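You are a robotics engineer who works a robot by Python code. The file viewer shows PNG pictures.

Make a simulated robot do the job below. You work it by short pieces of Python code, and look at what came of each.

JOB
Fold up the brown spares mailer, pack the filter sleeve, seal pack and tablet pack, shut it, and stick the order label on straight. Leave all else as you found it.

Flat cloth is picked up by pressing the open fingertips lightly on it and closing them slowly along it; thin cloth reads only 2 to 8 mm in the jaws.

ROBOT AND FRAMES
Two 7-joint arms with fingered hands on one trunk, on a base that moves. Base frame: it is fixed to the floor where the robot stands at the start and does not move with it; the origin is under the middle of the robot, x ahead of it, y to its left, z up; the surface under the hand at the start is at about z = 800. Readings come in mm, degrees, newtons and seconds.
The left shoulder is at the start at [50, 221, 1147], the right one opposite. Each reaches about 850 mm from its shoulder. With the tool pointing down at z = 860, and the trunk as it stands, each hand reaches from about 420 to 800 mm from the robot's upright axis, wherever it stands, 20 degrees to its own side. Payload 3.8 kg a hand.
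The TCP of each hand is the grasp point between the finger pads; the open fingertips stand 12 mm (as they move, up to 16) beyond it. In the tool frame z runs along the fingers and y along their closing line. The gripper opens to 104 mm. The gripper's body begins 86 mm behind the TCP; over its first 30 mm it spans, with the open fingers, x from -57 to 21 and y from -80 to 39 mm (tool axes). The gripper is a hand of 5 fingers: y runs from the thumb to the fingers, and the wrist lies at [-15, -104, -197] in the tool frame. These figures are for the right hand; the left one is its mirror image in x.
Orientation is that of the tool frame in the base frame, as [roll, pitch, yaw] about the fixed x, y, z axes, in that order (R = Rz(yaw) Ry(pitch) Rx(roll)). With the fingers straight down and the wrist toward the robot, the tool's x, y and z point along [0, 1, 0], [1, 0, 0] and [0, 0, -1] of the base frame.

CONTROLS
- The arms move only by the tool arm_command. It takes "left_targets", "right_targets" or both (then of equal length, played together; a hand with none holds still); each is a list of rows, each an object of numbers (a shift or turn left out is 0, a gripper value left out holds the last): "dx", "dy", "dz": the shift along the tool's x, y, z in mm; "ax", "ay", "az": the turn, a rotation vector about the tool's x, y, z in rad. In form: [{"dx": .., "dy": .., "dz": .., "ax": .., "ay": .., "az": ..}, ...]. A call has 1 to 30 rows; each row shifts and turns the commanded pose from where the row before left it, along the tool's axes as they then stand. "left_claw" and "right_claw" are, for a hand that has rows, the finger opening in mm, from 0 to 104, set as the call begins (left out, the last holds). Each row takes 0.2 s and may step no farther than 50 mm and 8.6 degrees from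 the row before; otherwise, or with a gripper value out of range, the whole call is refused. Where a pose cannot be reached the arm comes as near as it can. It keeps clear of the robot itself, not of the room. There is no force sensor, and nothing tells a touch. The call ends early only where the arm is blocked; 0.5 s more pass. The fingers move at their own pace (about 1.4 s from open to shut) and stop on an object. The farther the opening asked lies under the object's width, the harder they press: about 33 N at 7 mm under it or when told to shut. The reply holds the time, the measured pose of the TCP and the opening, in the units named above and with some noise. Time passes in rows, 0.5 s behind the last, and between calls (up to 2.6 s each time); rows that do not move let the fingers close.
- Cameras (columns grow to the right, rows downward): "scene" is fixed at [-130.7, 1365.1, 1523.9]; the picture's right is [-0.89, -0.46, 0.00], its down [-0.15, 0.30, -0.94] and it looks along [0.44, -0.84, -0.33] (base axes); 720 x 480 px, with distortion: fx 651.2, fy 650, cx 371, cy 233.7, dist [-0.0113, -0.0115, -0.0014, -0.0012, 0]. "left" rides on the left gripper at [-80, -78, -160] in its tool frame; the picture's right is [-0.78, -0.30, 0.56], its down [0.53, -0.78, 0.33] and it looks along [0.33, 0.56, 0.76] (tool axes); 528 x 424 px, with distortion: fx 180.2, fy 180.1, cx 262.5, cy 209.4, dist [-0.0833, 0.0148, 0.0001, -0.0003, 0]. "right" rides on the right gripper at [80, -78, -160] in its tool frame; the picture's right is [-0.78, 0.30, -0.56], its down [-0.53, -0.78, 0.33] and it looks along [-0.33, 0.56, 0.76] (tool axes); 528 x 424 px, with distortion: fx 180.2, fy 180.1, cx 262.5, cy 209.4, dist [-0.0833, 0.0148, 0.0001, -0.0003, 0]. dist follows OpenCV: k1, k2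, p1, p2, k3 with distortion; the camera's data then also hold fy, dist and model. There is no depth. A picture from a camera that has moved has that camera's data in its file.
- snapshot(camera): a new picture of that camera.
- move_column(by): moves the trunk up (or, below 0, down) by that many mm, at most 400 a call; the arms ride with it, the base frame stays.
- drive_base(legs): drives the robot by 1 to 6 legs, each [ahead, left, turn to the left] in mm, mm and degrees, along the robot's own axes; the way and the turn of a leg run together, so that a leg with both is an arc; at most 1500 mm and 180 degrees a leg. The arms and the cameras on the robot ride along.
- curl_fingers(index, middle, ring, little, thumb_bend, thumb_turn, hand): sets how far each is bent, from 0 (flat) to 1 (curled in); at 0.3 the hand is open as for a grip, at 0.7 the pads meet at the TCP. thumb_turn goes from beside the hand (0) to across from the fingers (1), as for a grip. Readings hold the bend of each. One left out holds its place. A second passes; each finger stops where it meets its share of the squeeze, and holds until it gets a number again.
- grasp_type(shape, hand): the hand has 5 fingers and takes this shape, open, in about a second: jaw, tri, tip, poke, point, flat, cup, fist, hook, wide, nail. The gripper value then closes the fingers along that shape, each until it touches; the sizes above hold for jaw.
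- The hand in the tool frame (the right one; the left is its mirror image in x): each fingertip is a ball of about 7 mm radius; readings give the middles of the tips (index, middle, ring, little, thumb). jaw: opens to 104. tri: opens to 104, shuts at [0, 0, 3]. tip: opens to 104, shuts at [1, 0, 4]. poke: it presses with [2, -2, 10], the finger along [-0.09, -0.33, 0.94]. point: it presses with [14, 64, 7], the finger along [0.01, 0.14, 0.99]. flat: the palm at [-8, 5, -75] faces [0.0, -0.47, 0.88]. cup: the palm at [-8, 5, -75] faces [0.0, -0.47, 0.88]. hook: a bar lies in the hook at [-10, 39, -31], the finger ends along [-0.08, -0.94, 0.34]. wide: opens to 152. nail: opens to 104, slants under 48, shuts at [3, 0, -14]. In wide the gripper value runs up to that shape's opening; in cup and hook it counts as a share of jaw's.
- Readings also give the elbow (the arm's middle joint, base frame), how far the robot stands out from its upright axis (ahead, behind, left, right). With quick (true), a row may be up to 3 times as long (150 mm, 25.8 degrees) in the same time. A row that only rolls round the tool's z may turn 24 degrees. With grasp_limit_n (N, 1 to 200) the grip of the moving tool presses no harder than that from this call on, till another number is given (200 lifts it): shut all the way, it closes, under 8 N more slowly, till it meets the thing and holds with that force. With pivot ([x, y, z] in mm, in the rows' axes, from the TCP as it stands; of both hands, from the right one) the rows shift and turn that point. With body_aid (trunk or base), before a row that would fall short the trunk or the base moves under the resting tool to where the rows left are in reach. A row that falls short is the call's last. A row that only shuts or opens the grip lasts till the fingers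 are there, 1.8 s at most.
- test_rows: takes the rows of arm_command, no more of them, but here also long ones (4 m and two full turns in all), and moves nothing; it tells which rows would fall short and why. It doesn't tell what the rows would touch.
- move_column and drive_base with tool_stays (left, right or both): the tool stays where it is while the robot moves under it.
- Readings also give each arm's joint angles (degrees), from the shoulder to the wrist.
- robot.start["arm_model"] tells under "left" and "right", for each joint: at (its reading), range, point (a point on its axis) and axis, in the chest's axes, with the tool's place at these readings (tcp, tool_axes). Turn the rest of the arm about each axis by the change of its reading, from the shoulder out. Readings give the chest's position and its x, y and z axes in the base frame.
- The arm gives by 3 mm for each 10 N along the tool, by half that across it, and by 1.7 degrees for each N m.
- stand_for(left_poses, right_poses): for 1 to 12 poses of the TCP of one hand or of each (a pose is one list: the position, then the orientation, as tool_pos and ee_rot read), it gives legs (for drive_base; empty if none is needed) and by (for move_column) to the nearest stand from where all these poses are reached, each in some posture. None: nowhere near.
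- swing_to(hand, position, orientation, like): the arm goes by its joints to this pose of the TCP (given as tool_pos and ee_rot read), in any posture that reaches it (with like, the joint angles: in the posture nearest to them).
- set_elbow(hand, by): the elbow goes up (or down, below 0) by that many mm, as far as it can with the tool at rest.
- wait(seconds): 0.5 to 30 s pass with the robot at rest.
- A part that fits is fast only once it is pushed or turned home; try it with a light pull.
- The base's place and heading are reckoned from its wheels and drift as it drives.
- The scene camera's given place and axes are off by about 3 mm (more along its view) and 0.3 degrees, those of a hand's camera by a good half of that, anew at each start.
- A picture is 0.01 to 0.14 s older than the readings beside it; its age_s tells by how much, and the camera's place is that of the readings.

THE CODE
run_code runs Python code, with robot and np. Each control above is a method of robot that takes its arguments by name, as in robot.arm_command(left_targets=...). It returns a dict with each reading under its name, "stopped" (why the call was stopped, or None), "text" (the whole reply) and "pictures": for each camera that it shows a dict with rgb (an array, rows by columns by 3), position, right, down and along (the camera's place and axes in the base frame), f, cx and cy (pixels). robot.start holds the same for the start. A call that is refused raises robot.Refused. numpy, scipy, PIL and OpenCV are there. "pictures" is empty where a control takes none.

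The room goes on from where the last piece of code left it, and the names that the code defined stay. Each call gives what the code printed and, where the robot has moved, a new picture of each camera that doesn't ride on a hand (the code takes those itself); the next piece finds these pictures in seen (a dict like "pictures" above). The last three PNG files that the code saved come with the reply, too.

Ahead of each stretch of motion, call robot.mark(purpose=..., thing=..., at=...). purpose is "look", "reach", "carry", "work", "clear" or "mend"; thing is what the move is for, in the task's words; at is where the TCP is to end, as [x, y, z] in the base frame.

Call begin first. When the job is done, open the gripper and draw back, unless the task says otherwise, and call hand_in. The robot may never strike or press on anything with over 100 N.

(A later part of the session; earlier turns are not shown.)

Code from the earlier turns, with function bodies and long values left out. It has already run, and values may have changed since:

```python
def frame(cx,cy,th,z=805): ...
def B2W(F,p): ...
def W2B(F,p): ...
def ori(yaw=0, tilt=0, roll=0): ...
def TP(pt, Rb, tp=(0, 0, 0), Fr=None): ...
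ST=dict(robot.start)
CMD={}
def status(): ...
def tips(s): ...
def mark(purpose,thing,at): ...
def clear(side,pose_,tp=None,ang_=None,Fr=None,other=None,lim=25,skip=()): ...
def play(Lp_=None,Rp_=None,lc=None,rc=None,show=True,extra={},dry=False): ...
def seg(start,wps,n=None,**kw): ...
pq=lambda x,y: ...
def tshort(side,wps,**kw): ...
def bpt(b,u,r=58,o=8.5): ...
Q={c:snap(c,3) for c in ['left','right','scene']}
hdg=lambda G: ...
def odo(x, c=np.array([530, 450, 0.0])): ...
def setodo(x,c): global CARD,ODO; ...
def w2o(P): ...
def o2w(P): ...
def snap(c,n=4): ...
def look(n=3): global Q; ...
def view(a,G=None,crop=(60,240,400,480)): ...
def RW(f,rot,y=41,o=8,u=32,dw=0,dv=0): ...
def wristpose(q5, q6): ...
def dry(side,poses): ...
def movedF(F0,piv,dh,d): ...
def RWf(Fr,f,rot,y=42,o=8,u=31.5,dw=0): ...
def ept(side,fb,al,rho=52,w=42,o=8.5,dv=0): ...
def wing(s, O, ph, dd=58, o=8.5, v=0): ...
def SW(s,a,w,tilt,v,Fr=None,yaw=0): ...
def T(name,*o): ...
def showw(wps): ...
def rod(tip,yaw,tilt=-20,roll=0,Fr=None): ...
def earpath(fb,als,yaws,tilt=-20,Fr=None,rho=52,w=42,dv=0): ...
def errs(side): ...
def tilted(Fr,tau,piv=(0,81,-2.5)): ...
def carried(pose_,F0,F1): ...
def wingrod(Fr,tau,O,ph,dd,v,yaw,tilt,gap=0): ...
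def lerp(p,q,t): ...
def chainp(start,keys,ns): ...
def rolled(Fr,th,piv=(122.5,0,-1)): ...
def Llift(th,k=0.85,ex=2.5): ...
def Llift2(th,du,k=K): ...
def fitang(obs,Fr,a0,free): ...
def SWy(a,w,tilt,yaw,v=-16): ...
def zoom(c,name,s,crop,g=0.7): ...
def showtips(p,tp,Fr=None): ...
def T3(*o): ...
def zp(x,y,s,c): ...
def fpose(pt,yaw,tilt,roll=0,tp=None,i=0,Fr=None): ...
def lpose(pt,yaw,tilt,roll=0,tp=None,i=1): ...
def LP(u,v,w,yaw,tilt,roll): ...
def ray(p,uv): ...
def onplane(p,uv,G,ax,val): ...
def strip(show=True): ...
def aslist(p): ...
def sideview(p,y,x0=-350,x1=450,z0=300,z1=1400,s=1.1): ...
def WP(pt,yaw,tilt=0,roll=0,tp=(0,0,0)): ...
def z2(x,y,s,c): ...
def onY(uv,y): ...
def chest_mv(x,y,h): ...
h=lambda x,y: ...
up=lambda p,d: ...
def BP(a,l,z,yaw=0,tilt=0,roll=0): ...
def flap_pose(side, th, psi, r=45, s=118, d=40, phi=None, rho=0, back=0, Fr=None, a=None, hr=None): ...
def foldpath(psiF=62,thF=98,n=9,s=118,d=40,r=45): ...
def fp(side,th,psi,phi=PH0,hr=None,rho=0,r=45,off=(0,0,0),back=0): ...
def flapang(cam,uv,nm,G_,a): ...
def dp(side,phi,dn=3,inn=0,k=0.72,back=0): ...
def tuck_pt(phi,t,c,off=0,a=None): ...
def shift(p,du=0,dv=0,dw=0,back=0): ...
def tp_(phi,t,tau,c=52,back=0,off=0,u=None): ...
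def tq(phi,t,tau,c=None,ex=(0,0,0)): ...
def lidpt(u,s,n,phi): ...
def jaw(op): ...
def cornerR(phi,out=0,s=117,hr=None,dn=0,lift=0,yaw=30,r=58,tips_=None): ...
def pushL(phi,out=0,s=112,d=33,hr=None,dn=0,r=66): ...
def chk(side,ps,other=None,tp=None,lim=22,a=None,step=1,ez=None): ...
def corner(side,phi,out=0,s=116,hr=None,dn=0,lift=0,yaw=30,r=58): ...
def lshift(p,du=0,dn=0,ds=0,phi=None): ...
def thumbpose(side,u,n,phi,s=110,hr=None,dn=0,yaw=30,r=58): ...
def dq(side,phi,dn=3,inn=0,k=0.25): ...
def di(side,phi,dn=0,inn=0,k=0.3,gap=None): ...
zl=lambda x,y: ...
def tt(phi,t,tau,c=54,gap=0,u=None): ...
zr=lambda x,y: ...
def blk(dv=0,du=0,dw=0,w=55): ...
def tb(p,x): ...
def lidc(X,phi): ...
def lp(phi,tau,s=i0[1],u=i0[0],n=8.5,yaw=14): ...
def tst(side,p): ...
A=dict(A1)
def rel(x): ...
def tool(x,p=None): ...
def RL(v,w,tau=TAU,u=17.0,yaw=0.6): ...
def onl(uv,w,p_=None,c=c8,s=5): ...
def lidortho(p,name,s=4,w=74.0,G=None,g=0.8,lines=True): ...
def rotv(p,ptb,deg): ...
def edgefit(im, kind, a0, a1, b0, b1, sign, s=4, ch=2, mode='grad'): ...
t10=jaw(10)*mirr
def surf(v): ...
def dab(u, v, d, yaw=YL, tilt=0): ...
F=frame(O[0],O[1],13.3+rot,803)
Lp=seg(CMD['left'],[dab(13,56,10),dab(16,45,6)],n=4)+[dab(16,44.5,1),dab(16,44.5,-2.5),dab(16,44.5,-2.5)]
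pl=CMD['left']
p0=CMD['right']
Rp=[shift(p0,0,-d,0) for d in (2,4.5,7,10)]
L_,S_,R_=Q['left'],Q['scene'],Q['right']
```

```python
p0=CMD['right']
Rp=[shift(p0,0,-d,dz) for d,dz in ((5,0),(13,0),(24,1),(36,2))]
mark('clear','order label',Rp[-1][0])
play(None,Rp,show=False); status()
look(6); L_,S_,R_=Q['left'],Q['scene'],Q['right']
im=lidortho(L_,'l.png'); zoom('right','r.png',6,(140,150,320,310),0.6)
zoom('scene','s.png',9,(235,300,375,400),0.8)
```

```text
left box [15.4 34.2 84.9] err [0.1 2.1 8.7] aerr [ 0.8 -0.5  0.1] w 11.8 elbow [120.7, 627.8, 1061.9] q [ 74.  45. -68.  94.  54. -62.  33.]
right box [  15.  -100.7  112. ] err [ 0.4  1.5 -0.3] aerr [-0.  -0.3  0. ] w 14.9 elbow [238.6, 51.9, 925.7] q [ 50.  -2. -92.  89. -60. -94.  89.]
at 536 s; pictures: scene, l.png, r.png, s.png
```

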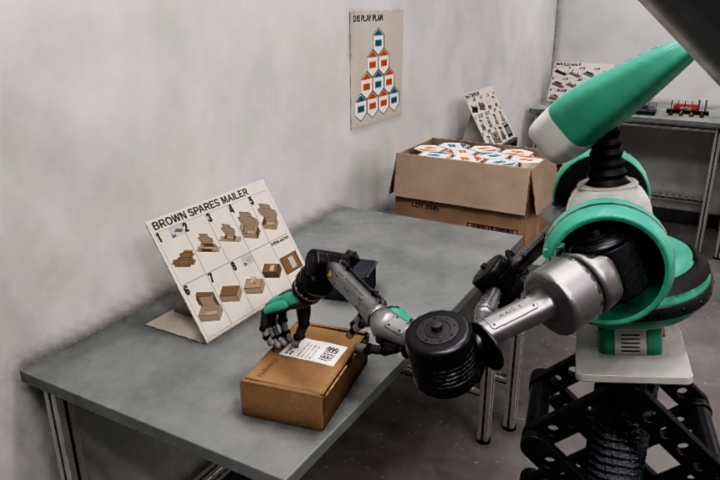

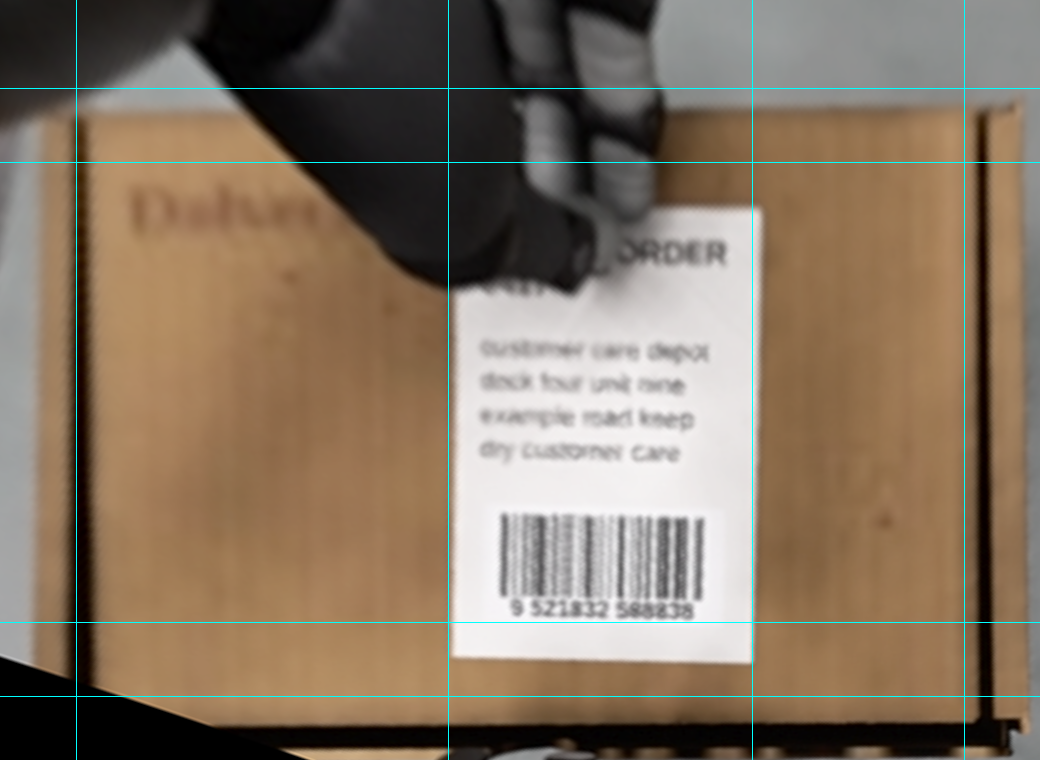

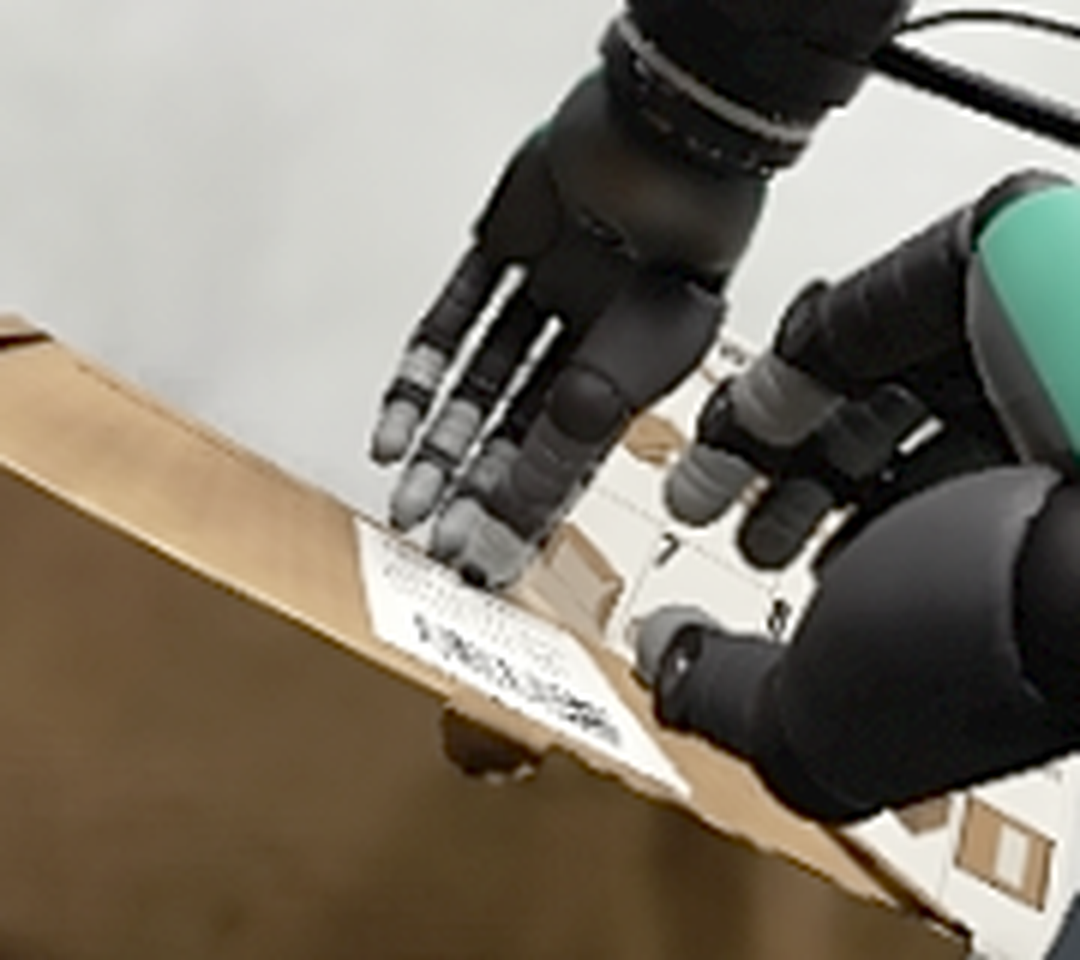

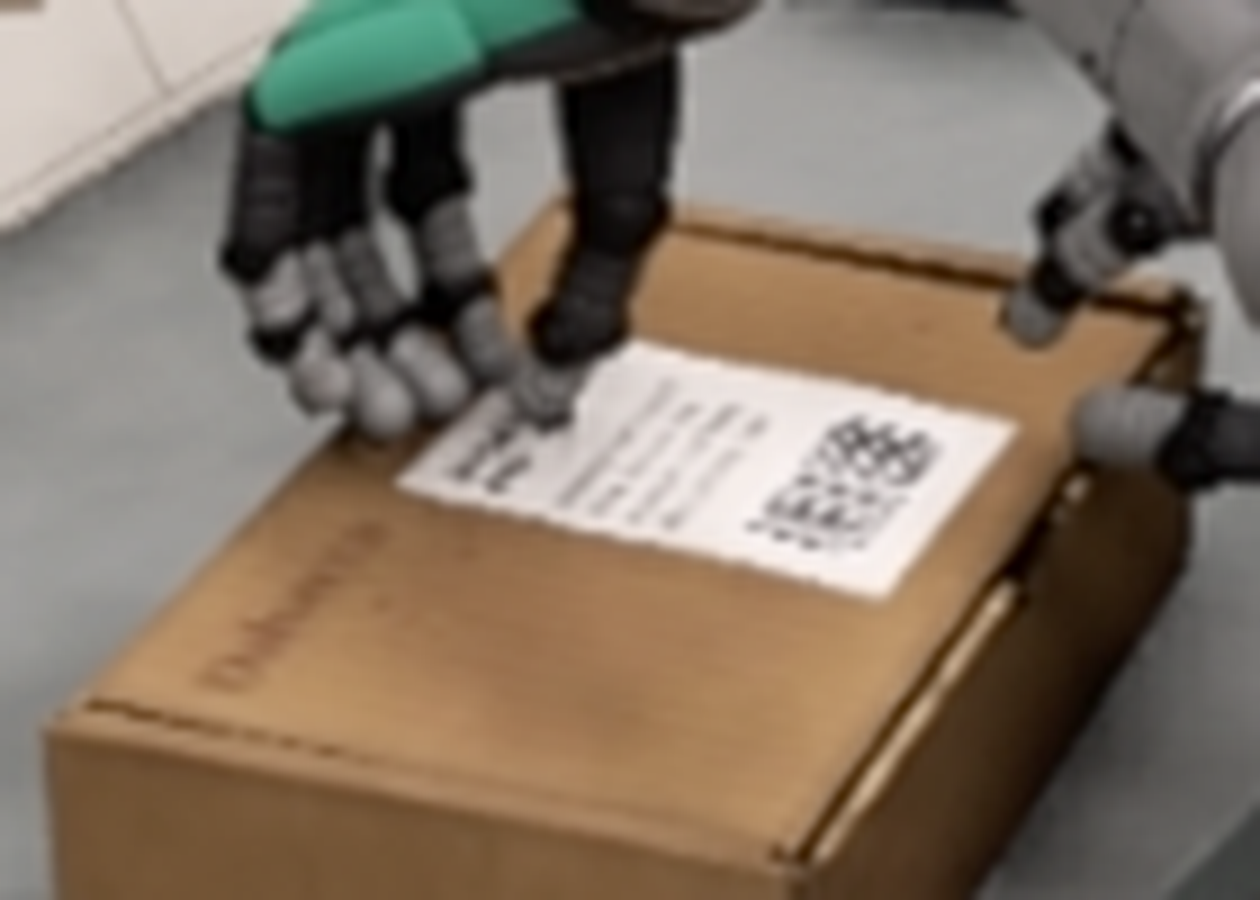

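```python
O=B2W(F,np.array([0.5,68.5-75.4,0])); F=frame(O[0],O[1],hdg(F)+0.3,803); print(O,hdg(F))
print(W2B(F,CMD['right'][0]),W2B(F,CMD['left'][0]))
t14=jaw(14); fp=(t14[0]+t14[1])/2
def PU(v,w,u=0,tau=65): return TP((u,v,w),ori(0,tau),fp,F)
Rp=seg(CMD['right'],[PU(-106,100,12),PU(-108,72,4),PU(-102,58)],n=5)+[PU(-92,58),PU(-82,58),PU(-70,58),PU(-58,58),PU(-48,58),PU(-44,58)]
pl=CMD['left']
Lp=[shift(pl,0,0,7),shift(pl,0,0,15),shift(pl,0,0,21)]; Lp+= [Lp[-1]]*(len(Rp)-3)
print(dry('right',Rp),dry('left',Lp))
chk('right',Rp,other=Lp,tp=t14,a=A,lim=30)
```

```text
[477.2 462.7 803. ] 12.194160640969587
[ 13.6 -95.4 112.3] [15.  39.  76.2]
every row is in reach every row is in reach
1 [  12. -102.  105.] [ 49  -2 -92  89 -61 -95  90] 0 el [ 352. -323.  121.] f:thumb 17 | lid:thumb 24 | t:thumb 24
2 [  10. -114.   91.] [ 48  -2 -94  88 -62 -95  91] 0 el [ 352. -329.  116.] f:thumb 23,middle 26,index 27
3 [   5. -117.   73.] [ 47  -4 -95  84 -63 -95  94] 0 el [ 345. -335.  113.] f:middle 16,index 18,ring 20 | lid:middle 23,index 23,ring 28 | t:middle 23,index 23,ring 28
4 [  -0. -115.   55.] [ 46  -5 -96  80 -63 -94  97] 0 el [ 337. -340.  111.] f:middle 12,index 12,ring 15 | lid:middle 19,index 19,ring 22 | t:middle 18,index 18,ring 22
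5 [  -3. -112.   47.] [ 45  -6 -96  77 -64 -94  98] 0 el [ 333. -342.  110.] table:thumb 24 | f:middle 9,index 9,ring 13 | lid:middle 17,index 18,ring 21 | t:middle 14,index 14,ring 18
6 [  -2. -102.   47.] [ 46  -6 -95  76 -63 -93  99] 0 el [ 332. -340.  113.] table:thumb 21 | f:middle -1,index -1,ring 3 | lid:middle 7,index 8,ring 11 | t:middle 4,index 4,ring 8
7 [ -2. -92.  47.] [ 47  -7 -95  75 -63 -91 100] 0 el [ 331. -337.  115.] table:thumb 20 | base:thumb 28 | f:index -8,ring -7,middle -7 | lid:middle -2,index -1,ring 1 | t:middle -6,index -6,ring -2
8 [ -3. -80.  47.] [ 47  -7 -94  73 -62 -90 101] 0 el [ 330. -334.  118.] table:thumb 20 | base:thumb 24 | f:thumb -7,little -6,ring -1 | lid:ring -6,index -5,middle -5 | t:thumb -7,ring -6,index -4
9 [ -3. -68.  47.] [ 48  -7 -93  71 -61 -89 102] 0 el [ 328. -331.  121.] table:thumb 20 | base:thumb 20 | f:thumb -6,little -0,ring 6 | lid:index -6,ring -6,middle -5 | t:thumb -6,little -1,ring 3
10 [ -3. -58.  47.] [ 49  -7 -93  70 -61 -87 102] 0 el [ 326. -329.  123.] table:thumb 20 | base:thumb 17 | f:thumb -10,little 5,ring 12 | lid:index -6,ring -5,middle -5 | t:thumb -10,little 4,ring 10
11 [ -3. -54.  47.] [ 49  -8 -93  69 -61 -87 103] 0 el [ 326. -328.  124.] table:thumb 20 | base:thumb 17 | f:thumb -8,little 8,index 12 | lid:index -6,middle -5,ring -5 | t:thumb -8,little 6,ring 13
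at 536 s; pictures: scene
```

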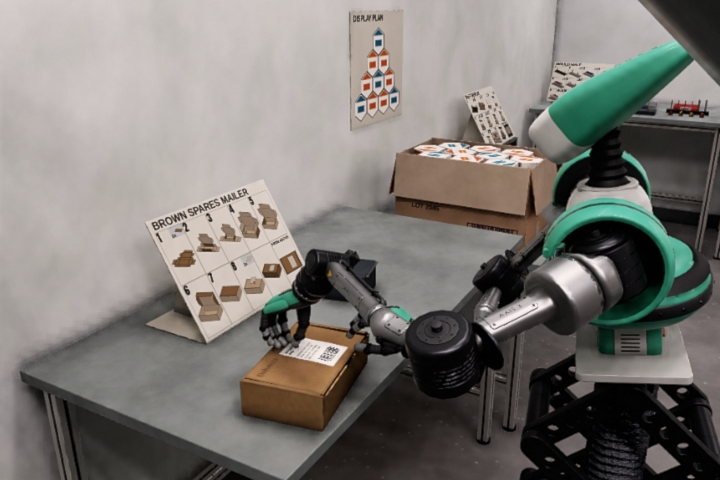

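```python
Rp=seg(CMD['right'],[PU(-106,100,12),PU(-108,72,7),PU(-102,56,5)],n=5)+[PU(v,56,5) for v in (-92,-82,-70,-58,-48,-44)]
mark('mend','mailer, back from the table edge',Rp[-1][0])
play(Lp,Rp,show=False); status()
look(10); L_,S_,R_=Q['left'],Q['scene'],Q['right']
O=B2W(F,np.array([0,48.5,0])); Fp=F; F=frame(O[0],O[1],hdg(F),803)
im=lidortho(L_,'l.png'); zoom('right','r.png',2,None)
zoom('scene','s.png',7,(200,290,375,440),0.8)
```

```text
left box [15.3 40.5 97.2] err [0.3 1.5 0. ] aerr [ 0.1 -0.1  0.2] w 11.0 elbow [122.3, 627.9, 1068.4] q [ 75.  45. -68.  94.  56. -64.  32.]
right box [  2.4 -54.   44.4] err [-0.1 -0.2 -0.5] aerr [ 0.1 -0.2 -0.1] w 14.9 elbow [219.7, 66.4, 916.6] q [ 46.  -7. -89.  70. -65. -85. 102.]
at 539 s; pictures: scene, l.png, r.png, s.png
```

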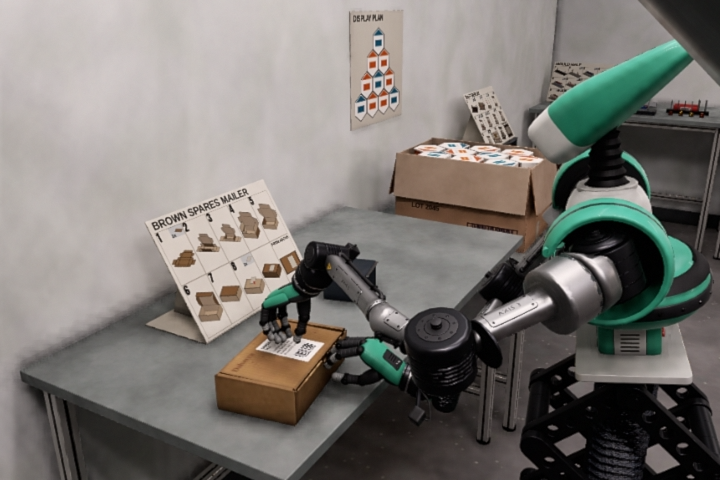

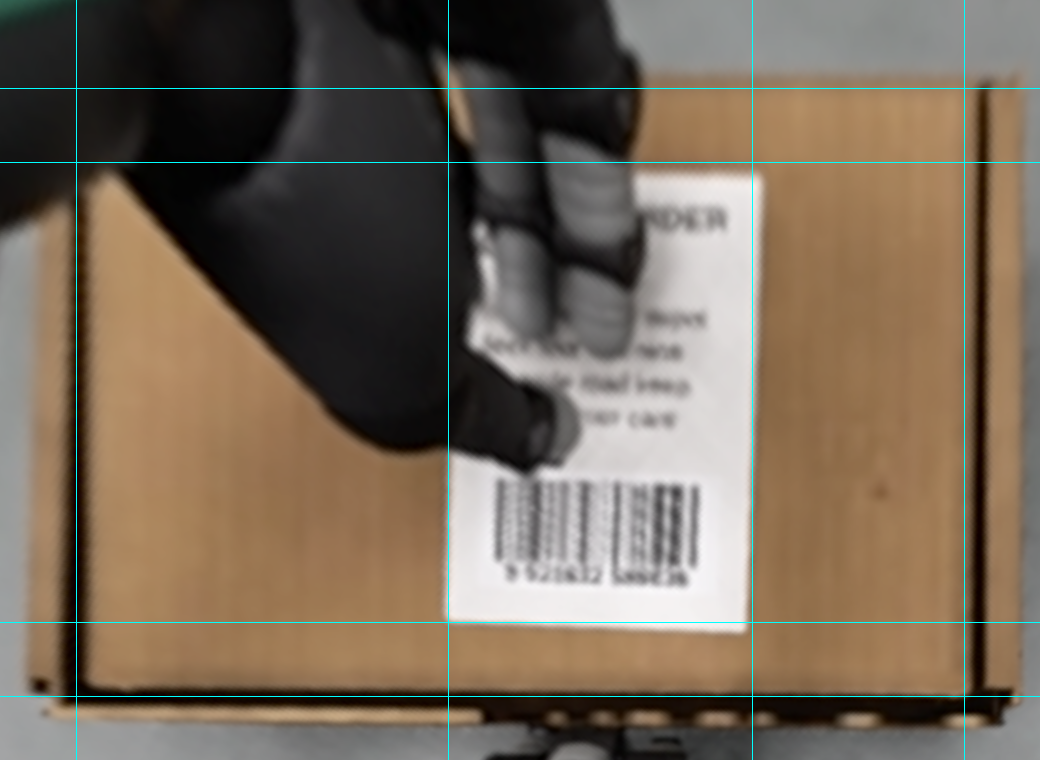

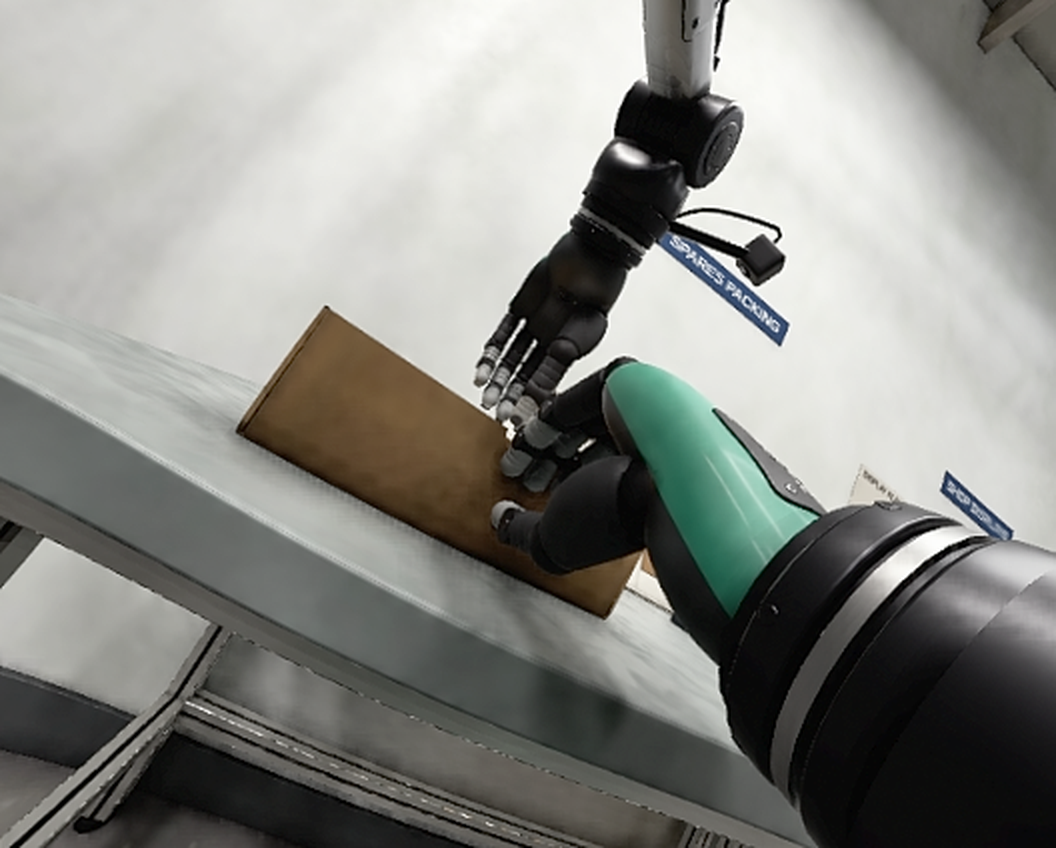

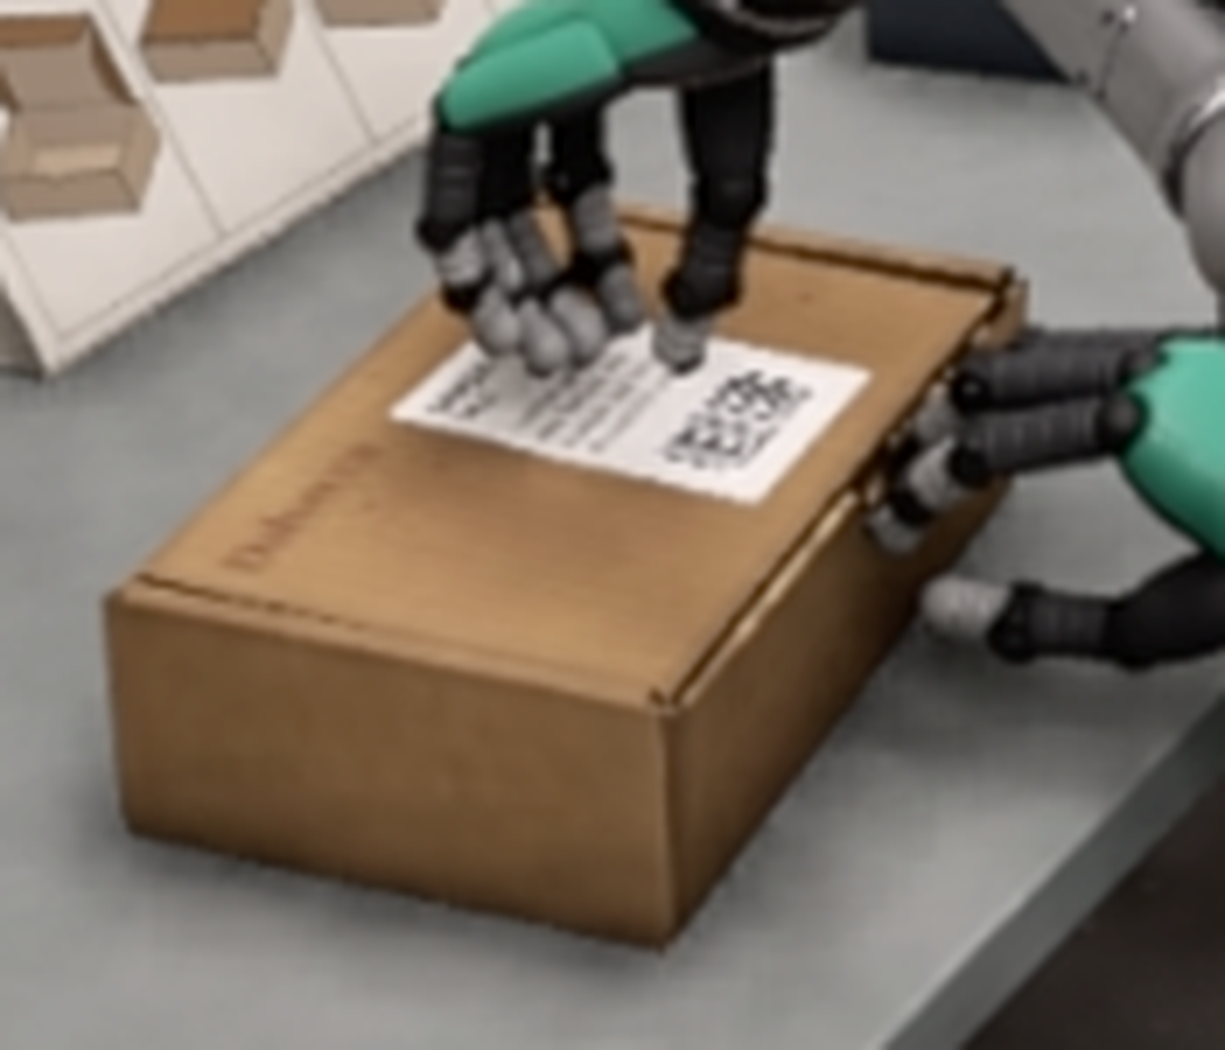

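```python
def presses(pts,start,d=-3.0,lift=6):
    out=[]; prev=start
    for (u,v) in pts:
        tl=-4 if v<-40 else 0
        if prev is not None:
            pu,pv=prev; ptl=-4 if pv<-40 else 0
            out.append(dab(pu,pv,lift-1,tilt=ptl))
            out.append(dab((pu+u)/2,(pv+v)/2,lift+1,tilt=(tl+ptl)/2))
        out+= [dab(u,v,lift-1,tilt=tl),dab(u,v,d,tilt=tl),dab(u,v,d,tilt=tl)]
        prev=(u,v)
    return out
Lp=presses([(21,7),(20,-21),(19,-47)],None)
Rrest=TP((150,-180,125),ori(8,58),(0,0,0),F)
p0=CMD['right']
Rp=[shift(p0,0,-6,1),shift(p0,2,-20,5)]+seg(shift(p0,2,-20,5),[shift(p0,30,-50,30),Rrest],n=8)
Rp+=[Rp[-1]]*(len(Lp)-len(Rp))
print(len(Lp),len(Rp),dry('left',Lp),dry('right',Rp))
chk('right',Rp,other=Lp,tp=t14,a=A,lim=30,step=2)
chk('left',Lp,other=Rp,tp=t10,a=A,lim=20,step=4)
```

```text
13 13 every row is in reach every row is in reach
1 [   3. -108.   46.] [ 46  -6 -90  71 -65 -86 101] 0 el [ 333. -386.  113.] table:thumb 19 | f:middle 6,index 6,ring 9 | lid:middle 14,index 14,ring 18 | t:middle 10,index 10,ring 14
3 [  12. -130.   57.] [ 45  -3 -90  79 -66 -88  97] 0 el [ 349. -388.  107.] table:thumb 30 | f:middle 27,index 27
5 [  47. -156.   81.] [ 44   6 -91  95 -65 -91  91] 0 el [ 393. -386.  103.] 
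7 [  93. -166.  101.] [ 45  17 -90 111 -62 -89  87] 0 el [ 453. -385.  111.] 
9 [ 139. -177.  120.] [ 46  29 -89 125 -57 -87  85] 0 el [ 511. -390.  128.] 
11 [ 150. -180.  125.] [ 46  32 -89 128 -56 -86  85] 0 el [ 525. -393.  135.] 
13 [ 150. -180.  125.] [ 46  32 -89 128 -56 -86  85] 0 el [ 525. -393.  135.] 
1 [20. -5. 89.] [ 75  43 -68  93  54 -64  33] 0 el [-229. -356.  260.] lid:middle 4,index 4,thumb 5
5 [ 20. -19.  90.] [ 74  45 -68  97  54 -65  35] 0 el [-238. -364.  261.] lid:middle 6,index 6,thumb 7
9 [ 19. -33.  88.] [ 74  48 -68 101  53 -65  36] 0 el [-245. -371.  260.] lid:middle 4,index 4,thumb 5
13 [ 18. -59.  80.] [ 73  49 -69 104  55 -69  37] 0 el [-250. -376.  261.] f:thumb 6 | lid:middle -4,index -4,thumb -1 | t:thumb 2
at 539 s; pictures: scene
```

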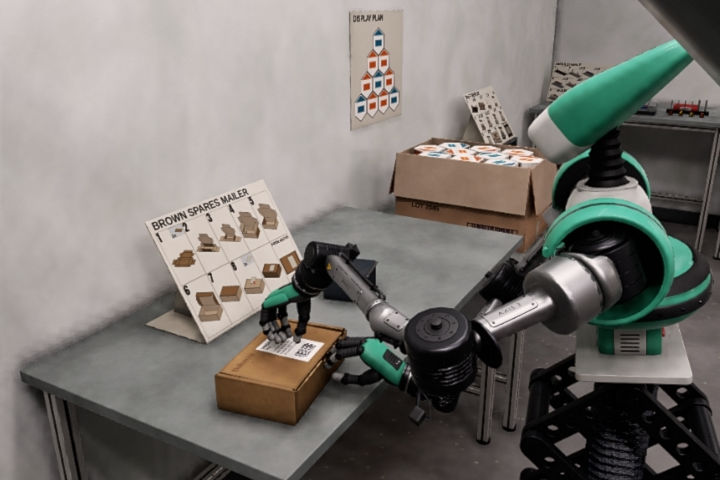

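```python
def presses(pts,start,d=-3.0,lift=7,hold=3):
    out=[]; prev=start
    for (u,v) in pts:
        tl=-4 if v<-40 else 0
        if prev is not None:
            pu,pv=prev; ptl=-4 if pv<-40 else 0
            out.append(dab(pu+0.1*(u-pu),pv+0.1*(v-pv),lift,tilt=ptl))
        out+= [dab(u,v,lift,tilt=tl)]+[dab(u,v,d,tilt=tl)]*hold
        prev=(u,v)
    return out
Lp=presses([(21,7),(20,-21),(19,-47)],None)
Rp=Rp[:10]; Rp+=[Rp[-1]]*(len(Lp)-len(Rp))
print(len(Lp))
mark('work','order label, press on',Lp[-1][0])
play(Lp,Rp,show=False); status(); print(tips('left'))
look(6); L_,S_,R_=Q['left'],Q['scene'],Q['right']
im=lidortho(L_,'l.png'); zoom('right','r.png',6,(80,90,280,250),0.7)
zoom('scene','s.png',7,(200,290,375,440),0.8)
```

```text
14
left box [ 19.4 -58.1  81.8] err [1.1 0.9 1.5] aerr [ 0.2 -0.4 -0.1] w 12.6 elbow [103.1, 638.0, 1064.3] q [ 74.  49. -69. 104.  56. -68.  37.]
right box [ 151.7 -178.3  123.6] err [ 1.7  1.7 -1.4] aerr [-0.2 -0.3  0. ] w 15.3 elbow [251.3, -126.7, 939.9] q [ 47.  32. -89. 128. -55. -86.  85.]
[[ 28.3 -48.4  77.6]
 [ 12.6 -44.5  78. ]
 [ -3.5 -39.7  79.9]
 [-17.5 -32.4  92.9]
 [ 16.1 -70.5  79.8]]
at 542 s; pictures: scene, l.png, r.png, s.png
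```

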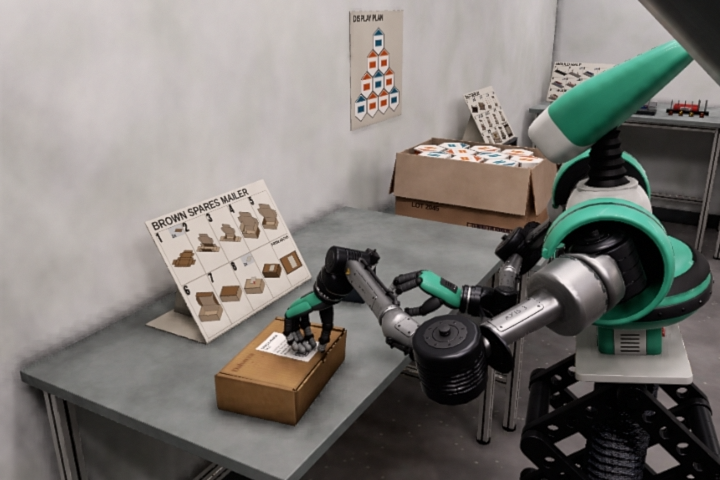

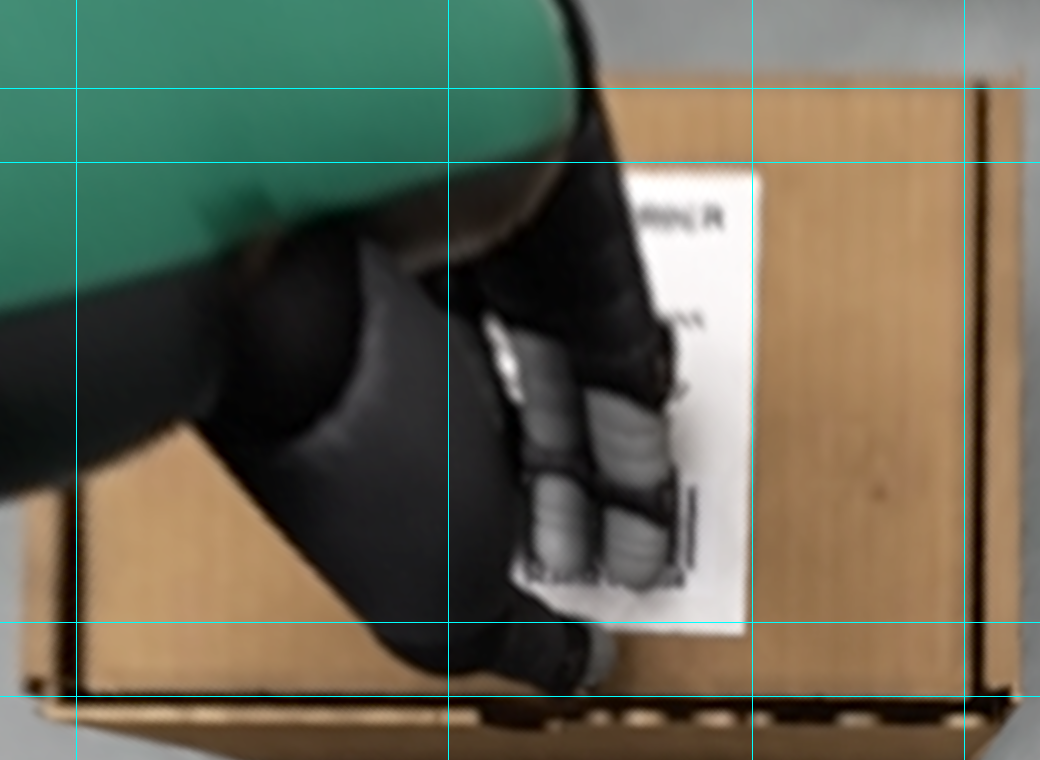

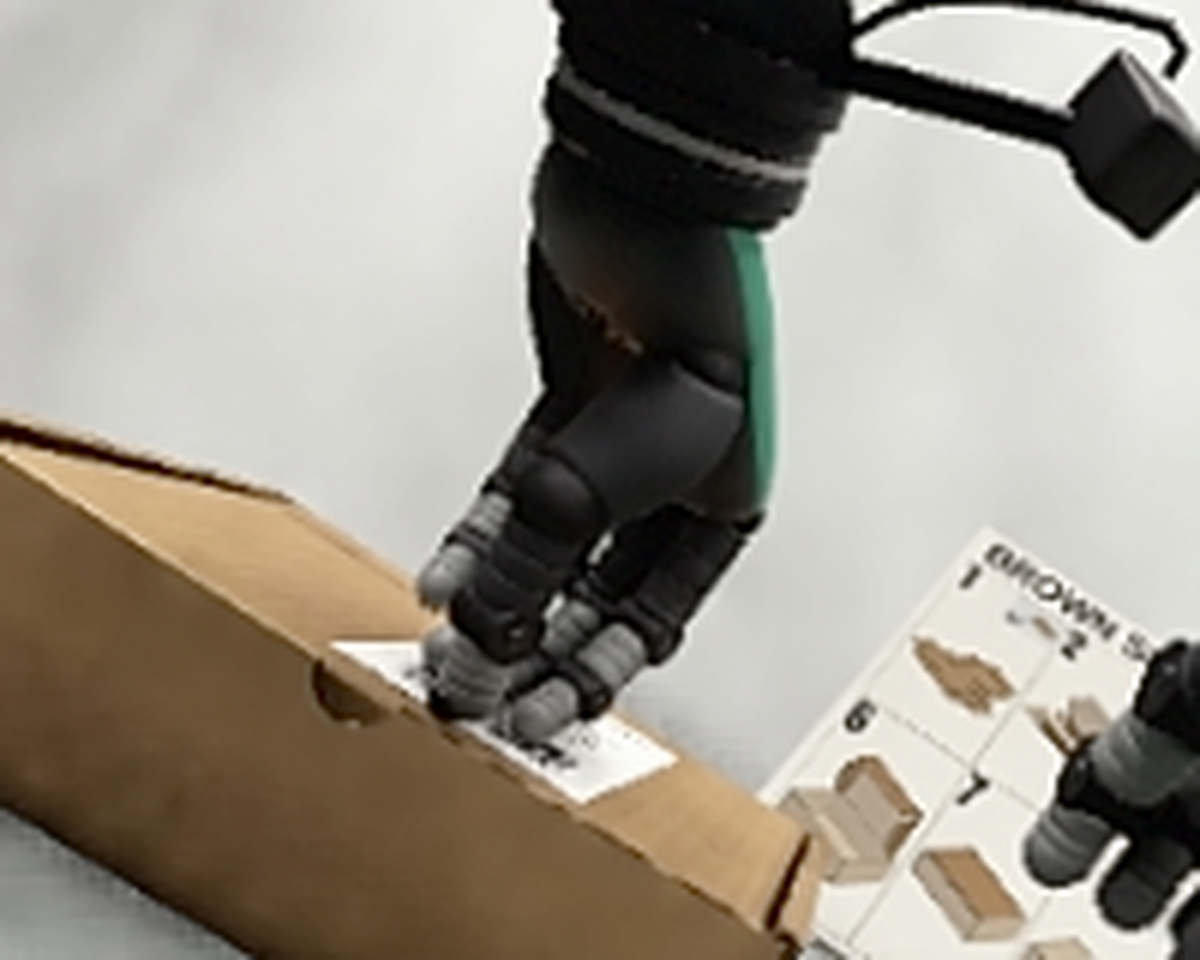

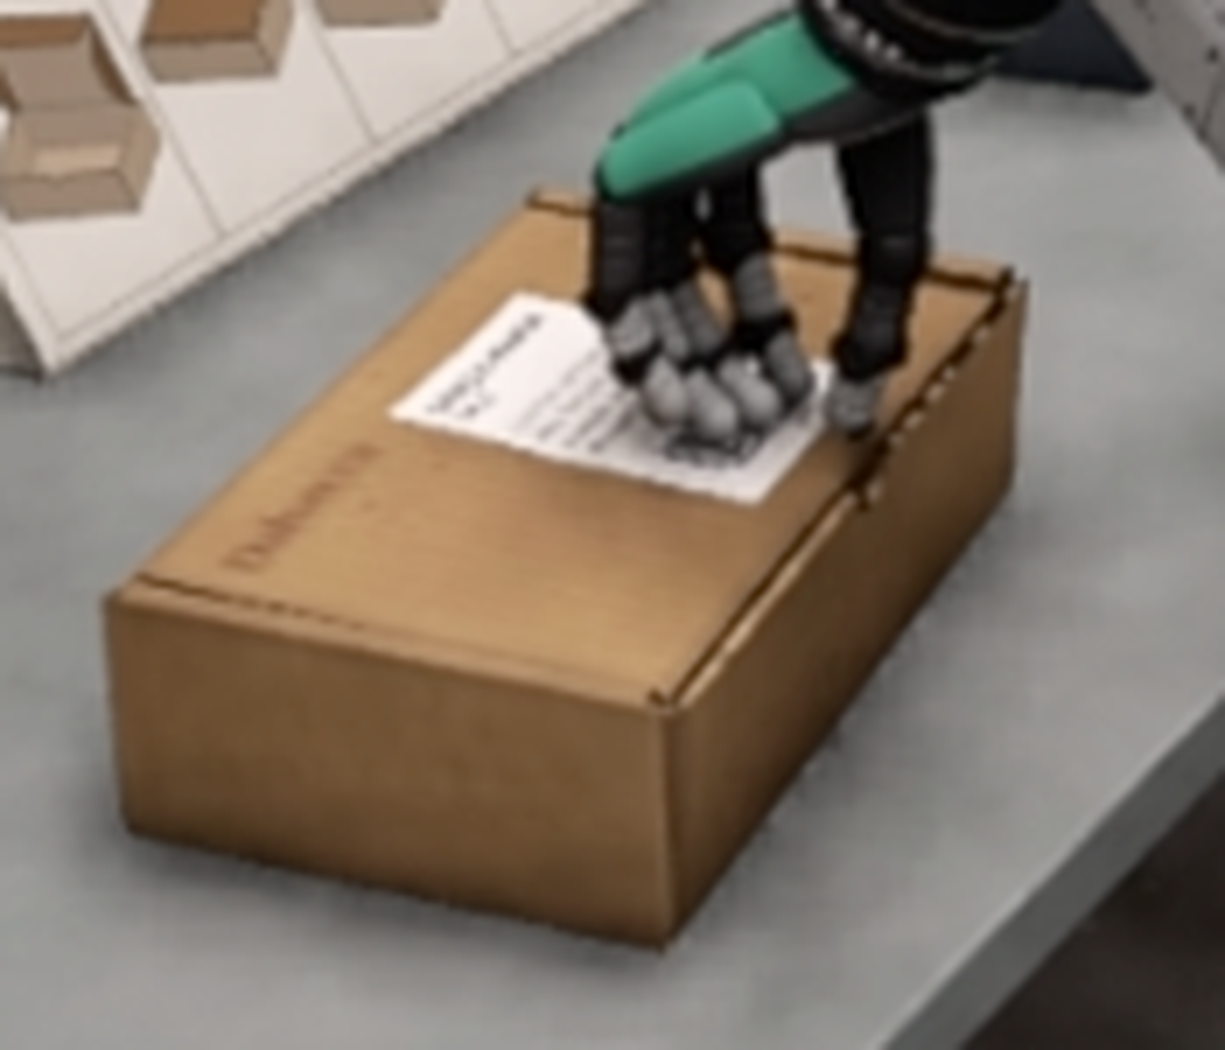

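```python
def dep(v): return np.interp(v,[-47,36],[-5.5,-3.5])
def presses(pts,start,lift=7,hold=3):
    out=[]; prev=start
    for (u,v) in pts:
        tl=-4 if v<-40 else 0
        if prev is not None:
            pu,pv=prev; ptl=-4 if pv<-40 else 0
            out.append(dab(pu+0.1*(u-pu),pv+0.1*(v-pv),lift,tilt=ptl))
        out+= [dab(u,v,lift,tilt=tl)]+[dab(u,v,dep(v),tilt=tl)]*hold
        prev=(u,v)
    return out
Lp=[dab(19,-47,-5.5,tilt=-4)]*2+presses([(-1,-49),(0,-21),(1,7),(2,38)],(19,-47))
print(len(Lp),dry('left',Lp))
mark('work','order label, press on',Lp[-1][0])
play(Lp,None,show=False); status(); print(tips('left'))
look(6); L_,S_,R_=Q['left'],Q['scene'],Q['right']
im=lidortho(L_,'l.png'); zoom('right','r.png',6,(80,90,280,250),0.7)
zoom('scene','s.png',7,(200,290,375,440),0.8)
```

```text
22 every row is in reach
left box [ 1.4 27.5 84.4] err [0.1 1.9 3.8] aerr [ 0.4 -0.3 -0.3] w 10.8 elbow [137.4, 614.9, 1067.2] q [ 77.  41. -69.  84.  58. -60.  26.]
right box [ 150.3 -180.3  125.2] err [ 0.3 -0.3  0.2] aerr [-0.2 -0.3 -0.1] w 15.3 elbow [253.8, -121.1, 936.4] q [ 47.  32. -89. 128. -55. -86.  85.]
[[ 10.4  36.7  81.1]
 [ -6.8  40.9  81.6]
 [-21.4  46.1  83.4]
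 [-35.7  52.5  96.7]
 [ -1.9  15.3  81.5]]
at 547 s; pictures: scene, l.png, r.png, s.png
```

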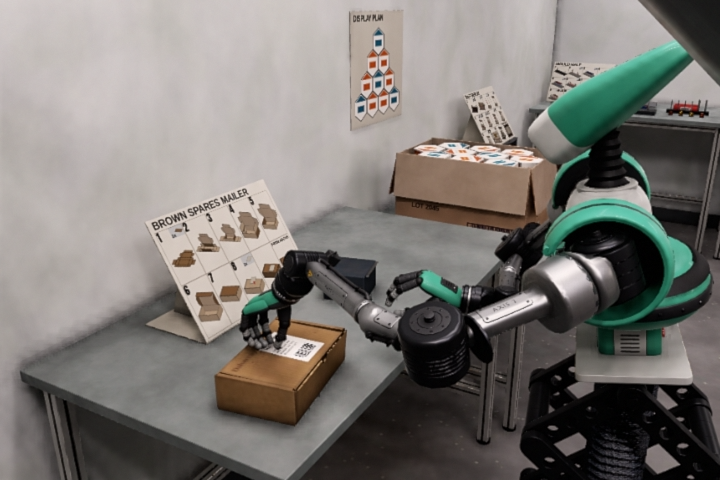

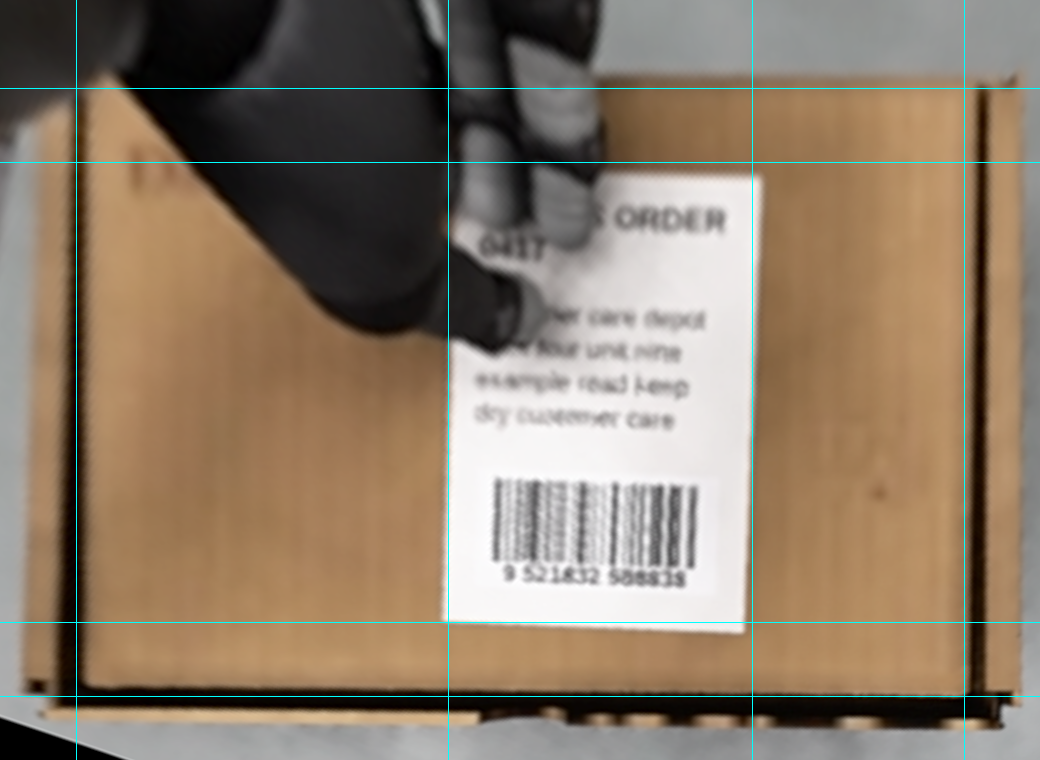

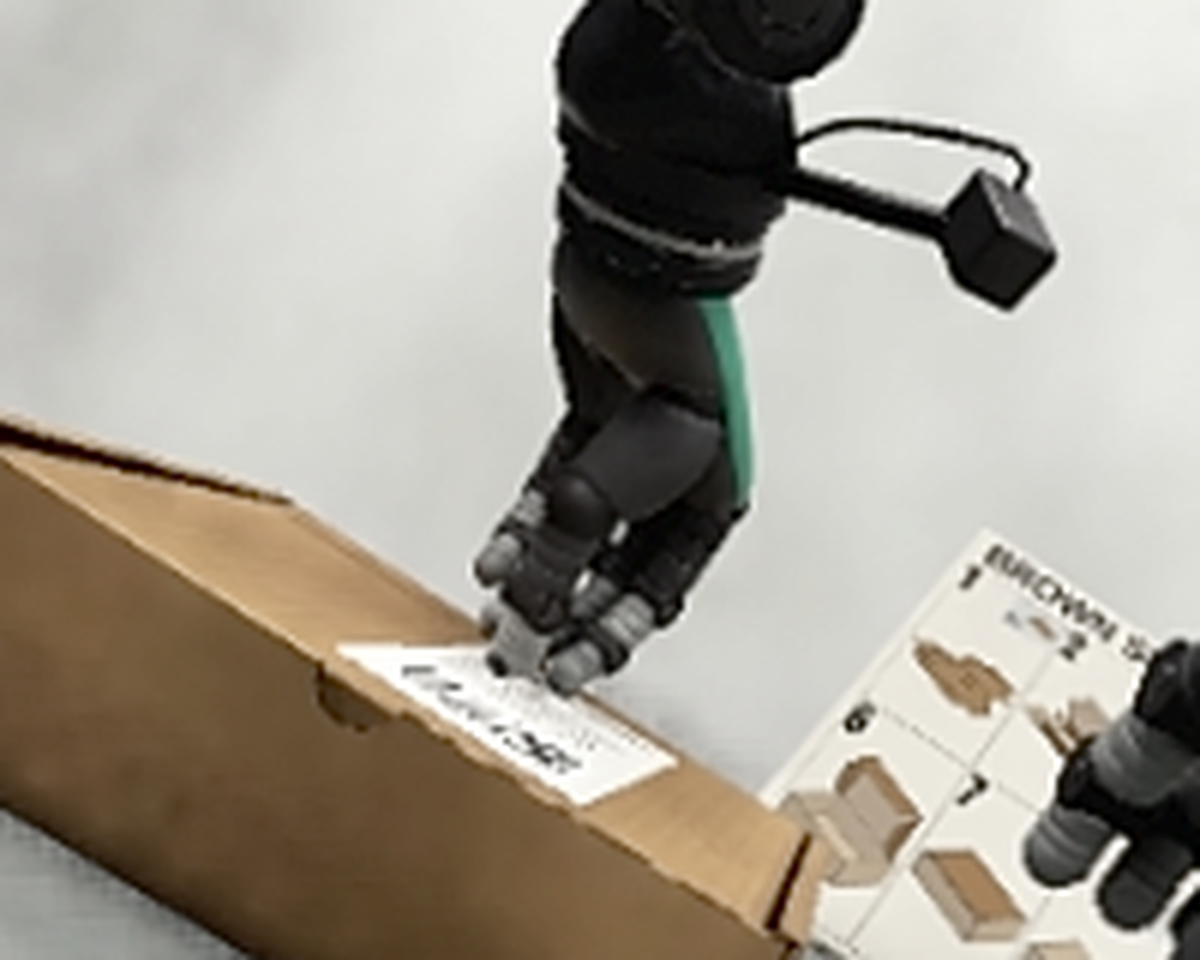

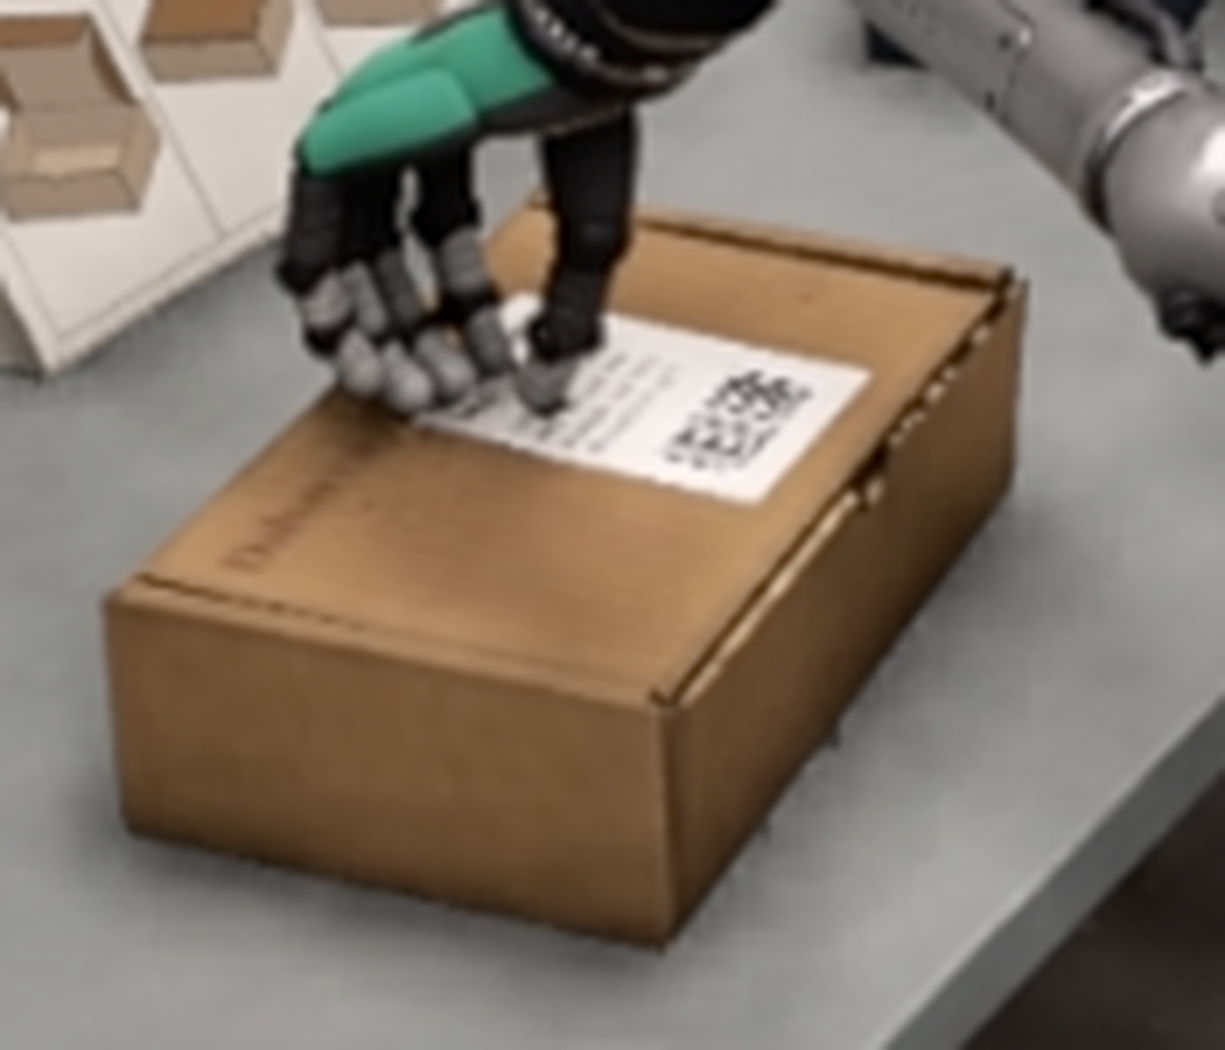

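```python
Lp=presses([(43,40),(42,7),(41,-21),(40,-50)],(2,38))
Lp.insert(1,dab(24,39,9))
print(len(Lp),dry('left',Lp),clear('left',Lp[-1],t10,A,F,other=(CMD['right'],t14),lim=60))
mark('work','order label, press on',Lp[-1][0])
play(Lp,None,show=False); status(); print(tips('left'))
look(6); L_,S_,R_=Q['left'],Q['scene'],Q['right']
im=lidortho(L_,'l.png'); zoom('right','r.png',6,(80,90,280,250),0.7)
zoom('scene','s.png',7,(200,290,375,440),0.8)
```

```text
21 every row is in reach f:thumb 3,index 26,middle 30 | fR:index 59 | lid:middle -6,index -6,thumb -3 | t:thumb -2,index 19,middle 23 | dR:index 51 | rR:index 54 | iR:index 54
left box [ 38.5 -60.3  81.2] err [-0.9  1.8  3.4] aerr [ 0.5 -0.2 -0.1] w 10.6 elbow [116.2, 631.0, 1062.2] q [ 74.  47. -70. 104.  54. -69.  40.]
right box [ 150.2 -180.3  125.1] err [ 0.2 -0.3  0.1] aerr [-0.1 -0.4 -0.1] w 15.3 elbow [252.3, -120.4, 940.6] q [ 46.  32. -89. 128. -56. -86.  85.]
[[ 47.3 -51.3  77.1]
 [ 31.6 -46.   77.1]
 [ 15.6 -41.9  79.4]
 [  1.6 -34.7  92.5]
 [ 35.1 -72.7  79.2]]
at 551 s; pictures: scene, l.png, r.png, s.png
```

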